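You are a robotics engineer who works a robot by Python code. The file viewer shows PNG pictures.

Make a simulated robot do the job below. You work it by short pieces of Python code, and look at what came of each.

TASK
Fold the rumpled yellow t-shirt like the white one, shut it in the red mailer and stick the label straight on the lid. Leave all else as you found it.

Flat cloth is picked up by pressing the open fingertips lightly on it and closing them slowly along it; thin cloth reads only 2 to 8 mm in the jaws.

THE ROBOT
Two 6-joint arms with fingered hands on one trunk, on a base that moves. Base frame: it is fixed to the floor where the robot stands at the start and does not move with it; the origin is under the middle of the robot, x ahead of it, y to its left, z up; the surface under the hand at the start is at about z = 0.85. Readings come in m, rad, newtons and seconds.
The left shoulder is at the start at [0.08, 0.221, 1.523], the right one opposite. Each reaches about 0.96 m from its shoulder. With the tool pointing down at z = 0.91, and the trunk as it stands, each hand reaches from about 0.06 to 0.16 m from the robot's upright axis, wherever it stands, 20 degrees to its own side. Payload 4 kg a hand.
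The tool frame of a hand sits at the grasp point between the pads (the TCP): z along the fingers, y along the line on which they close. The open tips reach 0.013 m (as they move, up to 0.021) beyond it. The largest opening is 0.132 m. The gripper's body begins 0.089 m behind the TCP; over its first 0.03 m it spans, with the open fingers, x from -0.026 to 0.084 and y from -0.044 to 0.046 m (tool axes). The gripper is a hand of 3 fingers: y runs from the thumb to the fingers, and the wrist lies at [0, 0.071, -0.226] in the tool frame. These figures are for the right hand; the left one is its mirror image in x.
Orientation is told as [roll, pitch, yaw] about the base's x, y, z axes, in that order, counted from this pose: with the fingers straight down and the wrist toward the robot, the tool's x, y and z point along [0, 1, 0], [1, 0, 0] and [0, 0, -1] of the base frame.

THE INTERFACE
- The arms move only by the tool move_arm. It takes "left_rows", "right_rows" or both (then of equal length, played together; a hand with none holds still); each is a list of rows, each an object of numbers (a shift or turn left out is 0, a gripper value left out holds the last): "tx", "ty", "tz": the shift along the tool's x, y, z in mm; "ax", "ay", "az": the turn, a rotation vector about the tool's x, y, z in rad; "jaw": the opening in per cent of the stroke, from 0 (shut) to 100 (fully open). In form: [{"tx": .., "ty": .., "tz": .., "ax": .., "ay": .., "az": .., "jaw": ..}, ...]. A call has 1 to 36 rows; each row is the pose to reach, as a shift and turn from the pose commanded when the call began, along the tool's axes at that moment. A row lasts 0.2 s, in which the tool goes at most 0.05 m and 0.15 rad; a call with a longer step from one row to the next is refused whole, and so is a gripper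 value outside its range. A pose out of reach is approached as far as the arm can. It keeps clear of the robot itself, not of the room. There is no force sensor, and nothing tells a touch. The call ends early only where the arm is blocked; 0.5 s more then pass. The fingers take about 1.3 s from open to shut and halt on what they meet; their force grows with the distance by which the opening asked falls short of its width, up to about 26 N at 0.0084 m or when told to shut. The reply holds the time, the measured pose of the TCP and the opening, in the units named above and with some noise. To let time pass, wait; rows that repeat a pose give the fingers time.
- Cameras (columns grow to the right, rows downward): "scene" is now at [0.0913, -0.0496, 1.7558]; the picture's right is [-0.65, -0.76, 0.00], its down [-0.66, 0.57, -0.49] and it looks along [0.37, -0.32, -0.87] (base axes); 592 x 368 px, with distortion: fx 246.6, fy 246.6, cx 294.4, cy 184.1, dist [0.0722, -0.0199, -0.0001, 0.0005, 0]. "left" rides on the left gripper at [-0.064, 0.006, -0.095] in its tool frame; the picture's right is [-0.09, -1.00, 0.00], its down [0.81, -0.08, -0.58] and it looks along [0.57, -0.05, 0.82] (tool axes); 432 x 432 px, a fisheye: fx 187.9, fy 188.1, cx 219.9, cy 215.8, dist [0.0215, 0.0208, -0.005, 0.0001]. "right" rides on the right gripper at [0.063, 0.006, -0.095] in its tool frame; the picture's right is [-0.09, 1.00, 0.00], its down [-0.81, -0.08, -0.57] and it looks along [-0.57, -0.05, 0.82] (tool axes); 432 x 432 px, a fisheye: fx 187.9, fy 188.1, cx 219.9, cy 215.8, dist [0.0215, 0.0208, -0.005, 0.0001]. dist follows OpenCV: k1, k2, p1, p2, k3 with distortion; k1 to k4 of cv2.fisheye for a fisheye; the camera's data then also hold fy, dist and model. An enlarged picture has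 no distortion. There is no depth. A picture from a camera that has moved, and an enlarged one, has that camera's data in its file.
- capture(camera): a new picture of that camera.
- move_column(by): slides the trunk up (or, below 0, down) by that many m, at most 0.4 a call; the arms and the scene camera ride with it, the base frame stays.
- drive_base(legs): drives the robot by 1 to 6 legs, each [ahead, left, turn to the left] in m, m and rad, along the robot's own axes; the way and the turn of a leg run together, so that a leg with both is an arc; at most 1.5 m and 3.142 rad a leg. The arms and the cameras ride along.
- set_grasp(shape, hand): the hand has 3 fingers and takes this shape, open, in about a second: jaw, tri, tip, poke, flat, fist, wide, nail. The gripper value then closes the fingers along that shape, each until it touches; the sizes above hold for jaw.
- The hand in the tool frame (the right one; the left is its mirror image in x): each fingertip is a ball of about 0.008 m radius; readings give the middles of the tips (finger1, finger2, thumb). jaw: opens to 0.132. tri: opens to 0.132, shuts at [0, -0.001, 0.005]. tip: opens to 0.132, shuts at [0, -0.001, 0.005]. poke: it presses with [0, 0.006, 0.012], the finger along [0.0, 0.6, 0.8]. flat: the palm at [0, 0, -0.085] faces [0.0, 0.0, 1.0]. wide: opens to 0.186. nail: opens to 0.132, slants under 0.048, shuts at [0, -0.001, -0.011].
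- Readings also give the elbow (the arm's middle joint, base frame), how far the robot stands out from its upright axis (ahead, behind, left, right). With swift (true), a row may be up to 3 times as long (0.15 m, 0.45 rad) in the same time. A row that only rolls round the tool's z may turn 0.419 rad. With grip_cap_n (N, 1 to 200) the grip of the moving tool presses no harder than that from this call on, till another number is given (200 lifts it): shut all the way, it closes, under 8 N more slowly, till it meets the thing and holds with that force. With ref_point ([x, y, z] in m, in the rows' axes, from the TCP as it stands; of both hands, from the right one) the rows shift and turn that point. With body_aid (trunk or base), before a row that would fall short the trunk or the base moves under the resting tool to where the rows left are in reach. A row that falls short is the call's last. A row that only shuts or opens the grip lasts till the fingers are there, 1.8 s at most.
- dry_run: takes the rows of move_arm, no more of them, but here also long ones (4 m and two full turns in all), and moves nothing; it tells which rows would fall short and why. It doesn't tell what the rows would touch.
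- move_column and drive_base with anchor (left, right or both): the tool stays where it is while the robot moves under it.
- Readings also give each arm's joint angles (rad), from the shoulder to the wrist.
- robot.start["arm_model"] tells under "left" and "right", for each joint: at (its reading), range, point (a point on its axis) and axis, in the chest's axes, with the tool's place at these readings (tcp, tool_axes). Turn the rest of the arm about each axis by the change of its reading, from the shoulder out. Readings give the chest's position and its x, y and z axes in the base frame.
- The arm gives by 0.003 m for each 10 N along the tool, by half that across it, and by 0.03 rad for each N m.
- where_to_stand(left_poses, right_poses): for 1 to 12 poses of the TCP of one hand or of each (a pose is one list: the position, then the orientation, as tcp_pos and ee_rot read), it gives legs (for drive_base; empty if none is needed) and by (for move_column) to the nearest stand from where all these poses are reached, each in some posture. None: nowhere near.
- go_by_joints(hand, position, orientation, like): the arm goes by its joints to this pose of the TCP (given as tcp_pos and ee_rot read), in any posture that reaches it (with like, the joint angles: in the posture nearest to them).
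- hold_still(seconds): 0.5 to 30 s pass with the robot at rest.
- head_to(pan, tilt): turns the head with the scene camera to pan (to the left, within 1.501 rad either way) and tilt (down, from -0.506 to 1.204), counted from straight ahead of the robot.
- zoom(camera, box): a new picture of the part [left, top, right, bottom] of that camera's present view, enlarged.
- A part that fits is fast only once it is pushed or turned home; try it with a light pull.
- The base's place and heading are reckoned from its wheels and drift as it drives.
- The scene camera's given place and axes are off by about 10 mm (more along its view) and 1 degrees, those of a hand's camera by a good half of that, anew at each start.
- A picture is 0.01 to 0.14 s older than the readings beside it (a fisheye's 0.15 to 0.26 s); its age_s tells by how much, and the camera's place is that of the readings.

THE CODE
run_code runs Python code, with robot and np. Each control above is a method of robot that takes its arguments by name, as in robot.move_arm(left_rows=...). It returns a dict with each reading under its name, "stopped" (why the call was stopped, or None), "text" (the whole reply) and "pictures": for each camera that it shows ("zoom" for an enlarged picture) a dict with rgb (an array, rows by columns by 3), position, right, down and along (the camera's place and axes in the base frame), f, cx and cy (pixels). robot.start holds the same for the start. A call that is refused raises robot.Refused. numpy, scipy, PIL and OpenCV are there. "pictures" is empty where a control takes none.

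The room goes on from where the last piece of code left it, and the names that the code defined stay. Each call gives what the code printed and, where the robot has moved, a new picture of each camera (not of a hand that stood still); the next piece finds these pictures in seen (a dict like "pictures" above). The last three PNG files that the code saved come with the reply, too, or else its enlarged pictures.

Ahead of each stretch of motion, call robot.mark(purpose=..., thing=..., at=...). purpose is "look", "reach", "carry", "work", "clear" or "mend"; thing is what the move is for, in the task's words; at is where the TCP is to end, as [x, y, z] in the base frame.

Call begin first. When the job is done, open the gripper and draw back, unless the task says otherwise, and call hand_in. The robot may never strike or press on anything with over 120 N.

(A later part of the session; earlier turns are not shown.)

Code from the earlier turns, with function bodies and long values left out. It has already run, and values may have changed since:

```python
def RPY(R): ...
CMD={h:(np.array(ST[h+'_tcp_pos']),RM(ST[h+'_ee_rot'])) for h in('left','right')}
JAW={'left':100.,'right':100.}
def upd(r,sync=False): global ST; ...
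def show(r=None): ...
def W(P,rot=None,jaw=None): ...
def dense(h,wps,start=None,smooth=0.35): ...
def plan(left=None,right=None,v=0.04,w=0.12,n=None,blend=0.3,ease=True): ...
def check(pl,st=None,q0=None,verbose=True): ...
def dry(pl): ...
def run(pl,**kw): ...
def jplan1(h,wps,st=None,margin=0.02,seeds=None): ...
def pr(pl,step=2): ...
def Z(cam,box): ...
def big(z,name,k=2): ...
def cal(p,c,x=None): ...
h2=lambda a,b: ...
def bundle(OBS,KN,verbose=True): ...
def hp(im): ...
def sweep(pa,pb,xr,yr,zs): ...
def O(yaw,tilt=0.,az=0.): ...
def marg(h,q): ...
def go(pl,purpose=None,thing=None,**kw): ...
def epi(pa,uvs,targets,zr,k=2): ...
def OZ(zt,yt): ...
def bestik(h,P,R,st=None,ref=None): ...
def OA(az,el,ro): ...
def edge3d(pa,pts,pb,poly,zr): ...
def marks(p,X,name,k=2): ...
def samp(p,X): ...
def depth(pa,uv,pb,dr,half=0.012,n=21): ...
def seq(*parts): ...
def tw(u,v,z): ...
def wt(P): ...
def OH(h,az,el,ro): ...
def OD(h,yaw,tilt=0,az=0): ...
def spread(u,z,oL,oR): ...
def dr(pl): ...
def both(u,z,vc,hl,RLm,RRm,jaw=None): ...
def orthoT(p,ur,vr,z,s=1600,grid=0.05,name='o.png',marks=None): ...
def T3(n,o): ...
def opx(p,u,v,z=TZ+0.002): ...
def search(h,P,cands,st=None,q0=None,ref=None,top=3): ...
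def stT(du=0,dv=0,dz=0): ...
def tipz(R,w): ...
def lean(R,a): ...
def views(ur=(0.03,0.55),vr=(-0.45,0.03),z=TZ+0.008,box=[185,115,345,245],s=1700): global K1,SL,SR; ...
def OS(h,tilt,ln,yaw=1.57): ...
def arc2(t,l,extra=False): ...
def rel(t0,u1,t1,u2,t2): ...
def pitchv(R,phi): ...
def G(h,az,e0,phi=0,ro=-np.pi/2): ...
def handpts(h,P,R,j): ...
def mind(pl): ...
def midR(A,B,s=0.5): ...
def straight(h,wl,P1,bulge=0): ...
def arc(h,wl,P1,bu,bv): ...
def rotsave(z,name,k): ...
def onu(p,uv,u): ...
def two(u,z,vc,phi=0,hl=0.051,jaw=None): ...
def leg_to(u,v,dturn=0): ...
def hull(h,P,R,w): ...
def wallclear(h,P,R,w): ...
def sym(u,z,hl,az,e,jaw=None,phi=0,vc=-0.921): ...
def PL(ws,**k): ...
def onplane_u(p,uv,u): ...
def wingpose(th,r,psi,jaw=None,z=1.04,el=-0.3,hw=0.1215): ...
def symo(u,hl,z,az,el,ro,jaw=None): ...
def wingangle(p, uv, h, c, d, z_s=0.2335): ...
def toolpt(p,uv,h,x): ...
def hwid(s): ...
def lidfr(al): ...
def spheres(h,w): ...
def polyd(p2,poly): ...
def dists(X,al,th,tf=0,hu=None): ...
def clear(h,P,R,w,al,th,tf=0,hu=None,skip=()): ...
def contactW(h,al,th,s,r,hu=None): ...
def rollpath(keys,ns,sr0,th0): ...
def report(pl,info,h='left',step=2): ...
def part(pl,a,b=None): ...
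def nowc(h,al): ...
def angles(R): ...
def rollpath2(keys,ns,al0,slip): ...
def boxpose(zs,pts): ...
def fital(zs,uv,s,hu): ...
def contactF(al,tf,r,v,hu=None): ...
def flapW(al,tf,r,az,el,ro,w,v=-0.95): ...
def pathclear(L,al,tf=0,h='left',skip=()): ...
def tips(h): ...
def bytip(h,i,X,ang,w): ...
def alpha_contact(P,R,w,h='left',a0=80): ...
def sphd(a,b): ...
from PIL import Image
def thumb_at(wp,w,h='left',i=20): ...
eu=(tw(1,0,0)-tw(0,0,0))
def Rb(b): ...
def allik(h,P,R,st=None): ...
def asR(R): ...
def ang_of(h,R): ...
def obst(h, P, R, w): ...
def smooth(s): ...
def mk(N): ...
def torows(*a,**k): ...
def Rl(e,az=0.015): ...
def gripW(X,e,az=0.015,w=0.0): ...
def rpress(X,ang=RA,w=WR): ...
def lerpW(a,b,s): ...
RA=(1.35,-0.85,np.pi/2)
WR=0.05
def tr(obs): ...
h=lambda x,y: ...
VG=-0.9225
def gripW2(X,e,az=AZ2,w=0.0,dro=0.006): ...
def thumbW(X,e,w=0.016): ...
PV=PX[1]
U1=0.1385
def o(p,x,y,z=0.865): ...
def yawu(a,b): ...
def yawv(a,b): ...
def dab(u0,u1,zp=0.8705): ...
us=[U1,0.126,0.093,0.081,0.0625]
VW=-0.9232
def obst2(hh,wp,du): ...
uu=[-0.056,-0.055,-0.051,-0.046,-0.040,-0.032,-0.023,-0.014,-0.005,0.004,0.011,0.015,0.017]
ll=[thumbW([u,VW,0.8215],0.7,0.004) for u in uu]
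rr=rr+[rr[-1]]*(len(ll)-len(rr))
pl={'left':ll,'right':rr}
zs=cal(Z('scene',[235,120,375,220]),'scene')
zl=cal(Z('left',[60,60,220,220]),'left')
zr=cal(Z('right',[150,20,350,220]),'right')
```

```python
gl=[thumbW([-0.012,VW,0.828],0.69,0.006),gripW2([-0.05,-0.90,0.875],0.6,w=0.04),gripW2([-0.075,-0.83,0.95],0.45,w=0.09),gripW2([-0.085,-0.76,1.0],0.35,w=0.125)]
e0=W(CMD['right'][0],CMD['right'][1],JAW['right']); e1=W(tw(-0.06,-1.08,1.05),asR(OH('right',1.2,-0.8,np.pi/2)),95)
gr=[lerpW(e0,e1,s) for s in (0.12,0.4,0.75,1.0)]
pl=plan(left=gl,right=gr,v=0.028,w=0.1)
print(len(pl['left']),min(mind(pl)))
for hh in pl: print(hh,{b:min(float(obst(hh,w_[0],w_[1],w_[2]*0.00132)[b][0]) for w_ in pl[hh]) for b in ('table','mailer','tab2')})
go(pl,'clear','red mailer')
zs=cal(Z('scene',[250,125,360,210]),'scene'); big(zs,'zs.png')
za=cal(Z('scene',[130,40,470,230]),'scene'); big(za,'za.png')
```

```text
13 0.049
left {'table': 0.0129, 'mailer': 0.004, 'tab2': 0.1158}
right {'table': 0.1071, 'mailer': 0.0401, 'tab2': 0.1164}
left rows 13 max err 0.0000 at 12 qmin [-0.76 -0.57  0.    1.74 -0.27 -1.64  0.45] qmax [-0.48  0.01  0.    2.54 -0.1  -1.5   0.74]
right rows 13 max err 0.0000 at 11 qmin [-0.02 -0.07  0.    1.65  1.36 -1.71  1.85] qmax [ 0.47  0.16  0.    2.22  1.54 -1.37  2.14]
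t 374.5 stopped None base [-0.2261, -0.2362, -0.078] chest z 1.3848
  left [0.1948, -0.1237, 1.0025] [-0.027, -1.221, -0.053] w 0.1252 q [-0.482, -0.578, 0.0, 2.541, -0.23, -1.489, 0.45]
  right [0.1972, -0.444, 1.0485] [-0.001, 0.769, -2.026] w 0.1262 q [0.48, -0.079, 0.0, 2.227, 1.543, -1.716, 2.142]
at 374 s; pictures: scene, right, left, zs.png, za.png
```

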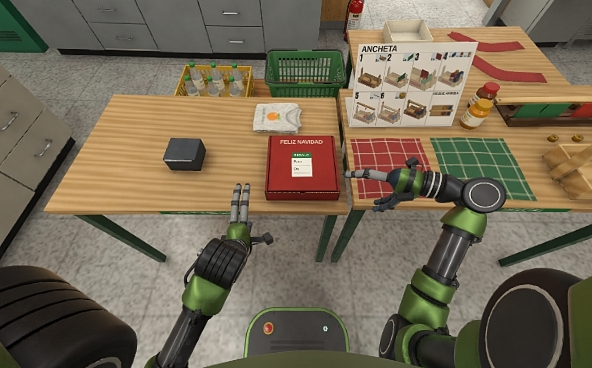

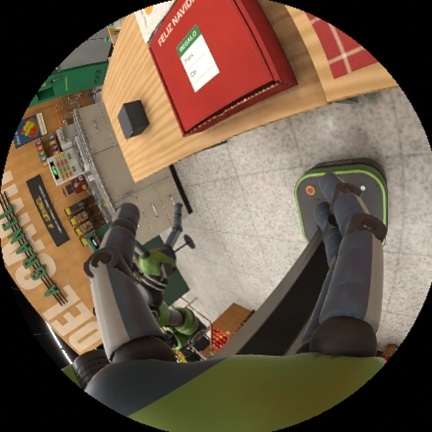

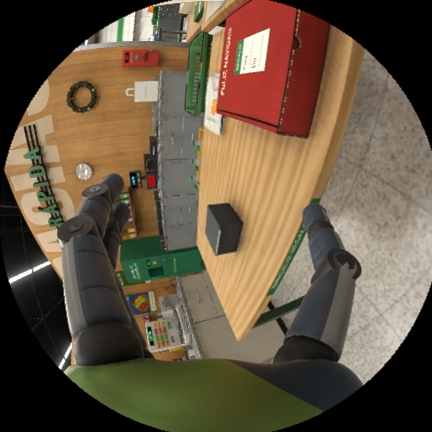

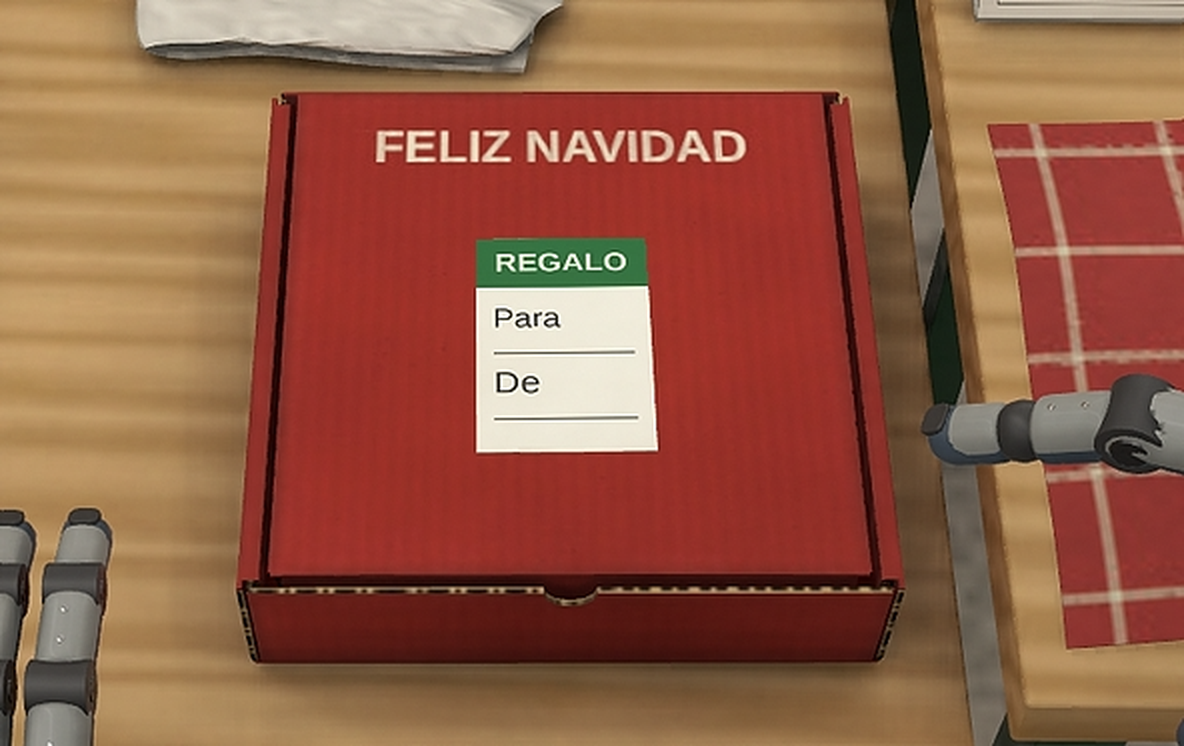

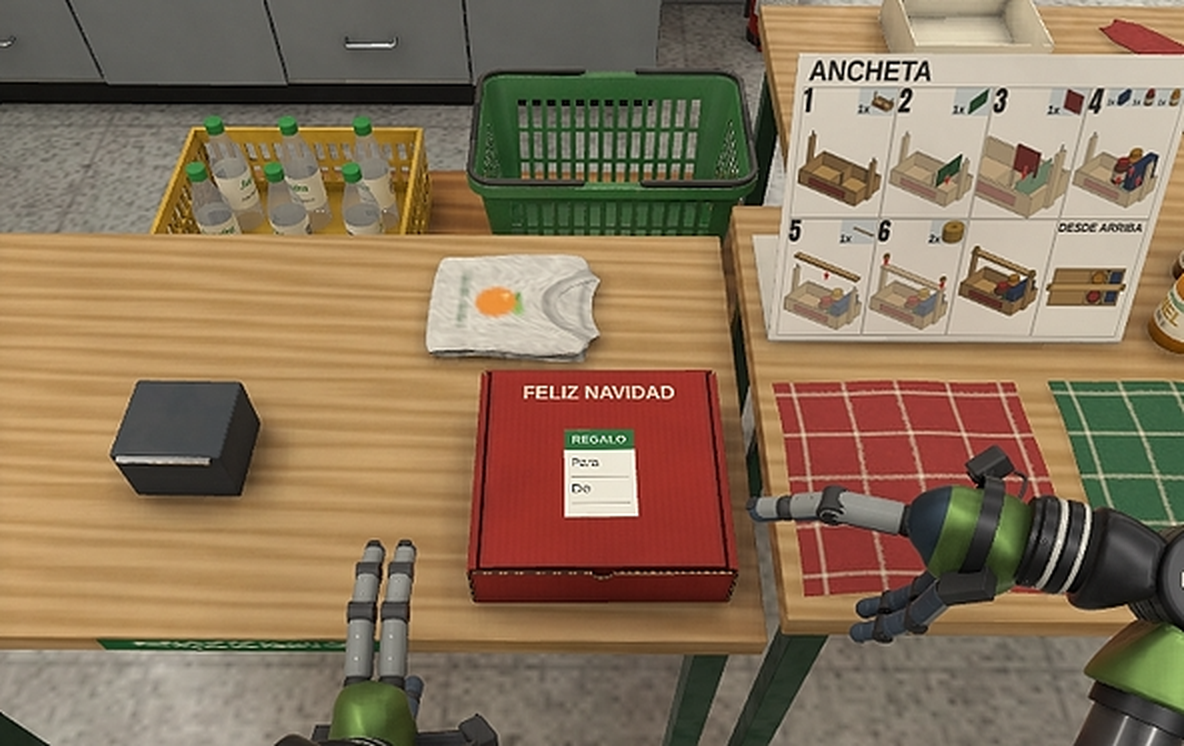

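```python
Lb=[o(zs,*p) for p in ((477,240),(645,238),(658,450),(476,452))]; Ld=[o(zs,*p) for p in ((298,94),(823,94),(871,573),(269,573))]
print('label',yawu(Lb[0],Lb[3]),yawu(Lb[1],Lb[2]),yawv(Lb[0],Lb[1]),yawv(Lb[3],Lb[2]),np.mean(Lb,0))
print('lid  ',yawu(Ld[0],Ld[3]),yawu(Ld[1],Ld[2]),yawv(Ld[0],Ld[1]),yawv(Ld[3],Ld[2]),np.mean(Ld,0))
zl=Z('left',[205,0,345,140]); big(zl,'zl.png')
zr=Z('right',[150,0,300,150]); big(zr,'zr.png')
Image.fromarray(robot.start['pictures']['scene']['rgb']).resize((1184,736),Image.BICUBIC).save('start.png')
```

```text
label 0.48 1.09 0.73 0.71 [ 0.165  -0.9231  0.865 ]
lid   0.6 0.15 -0.21 0.0 [ 0.1788 -0.9235  0.865 ]
at 374 s; pictures: zl.png, zr.png, start.png
```

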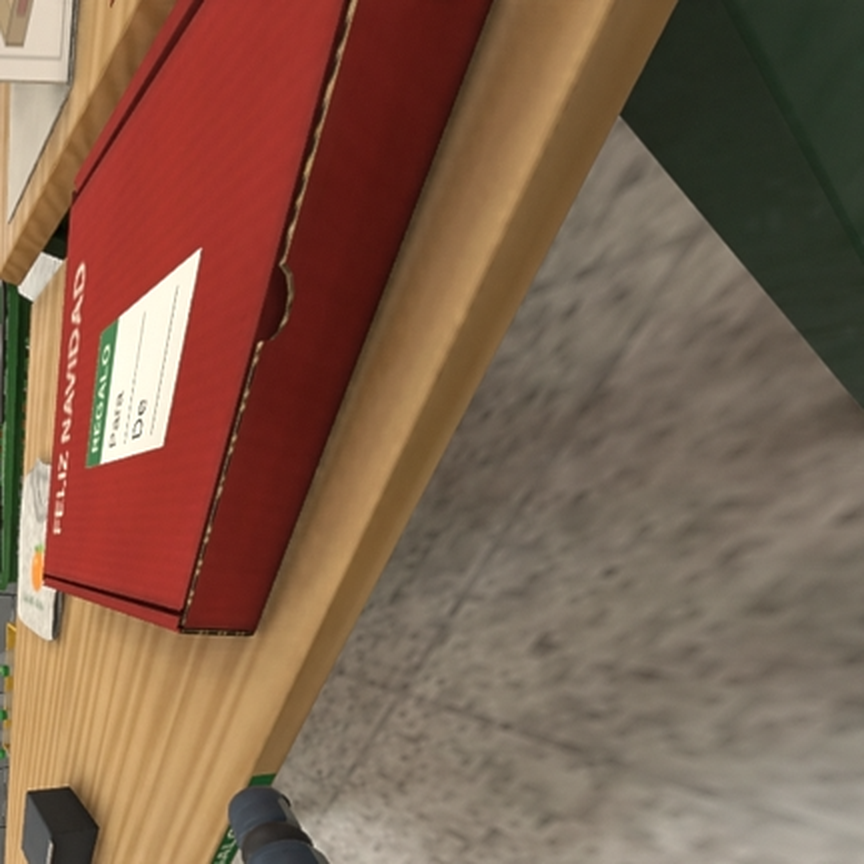

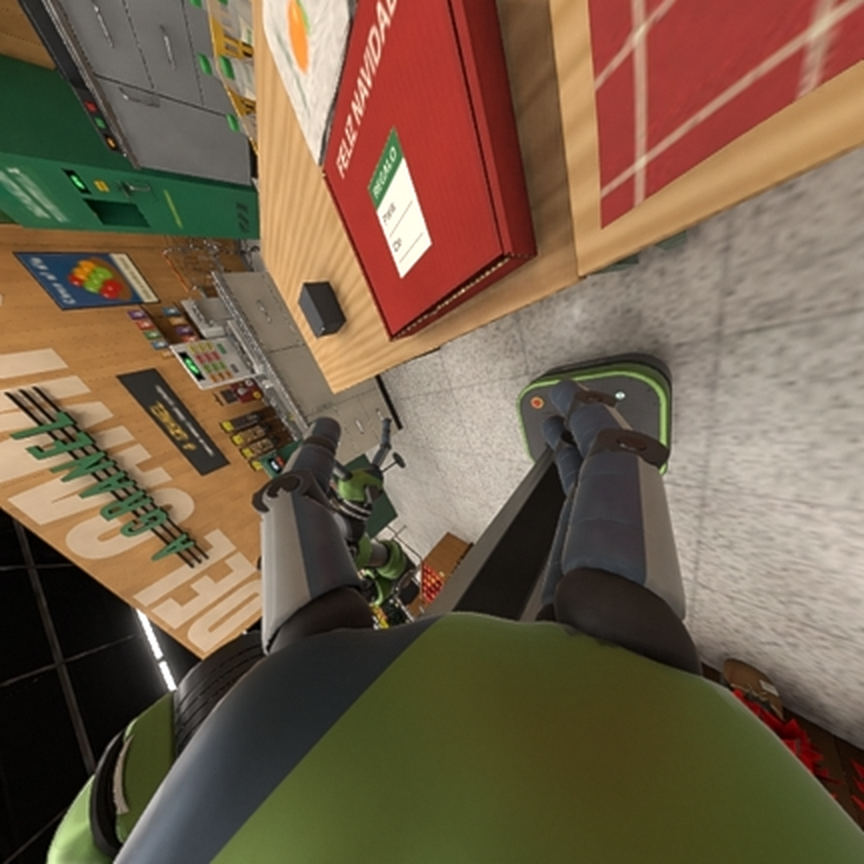

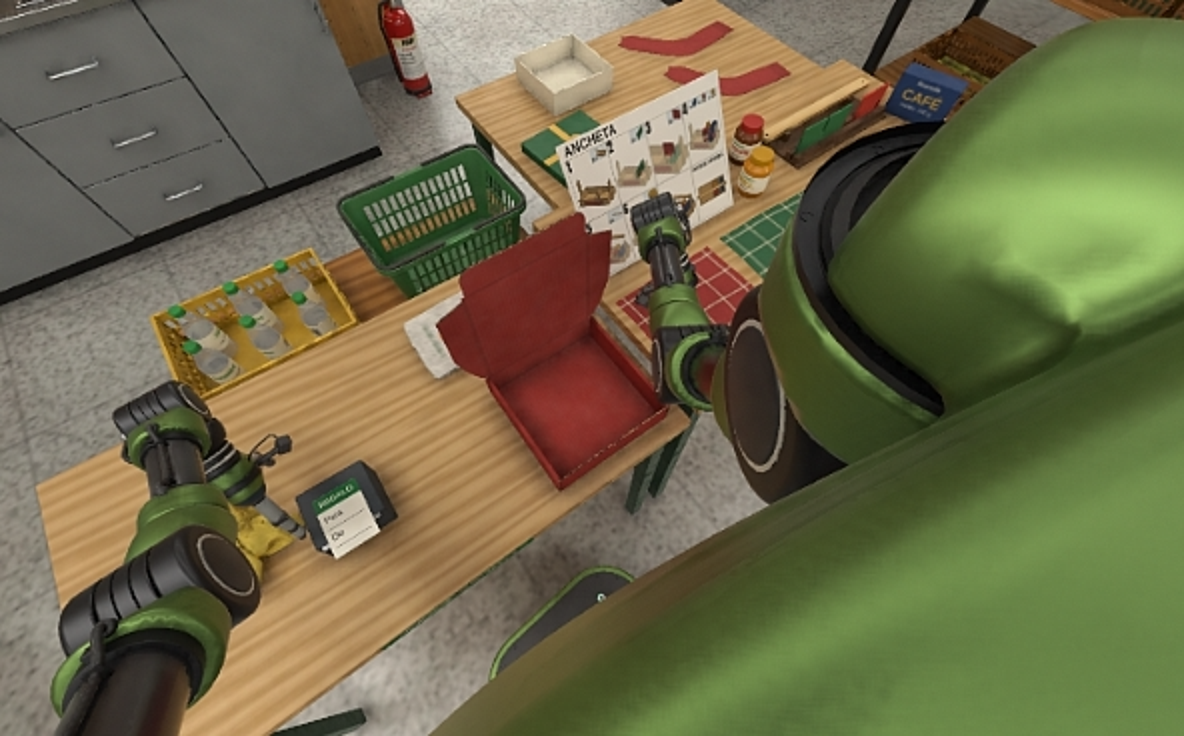

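Request:
hand_in()

```text
Handed in.
```

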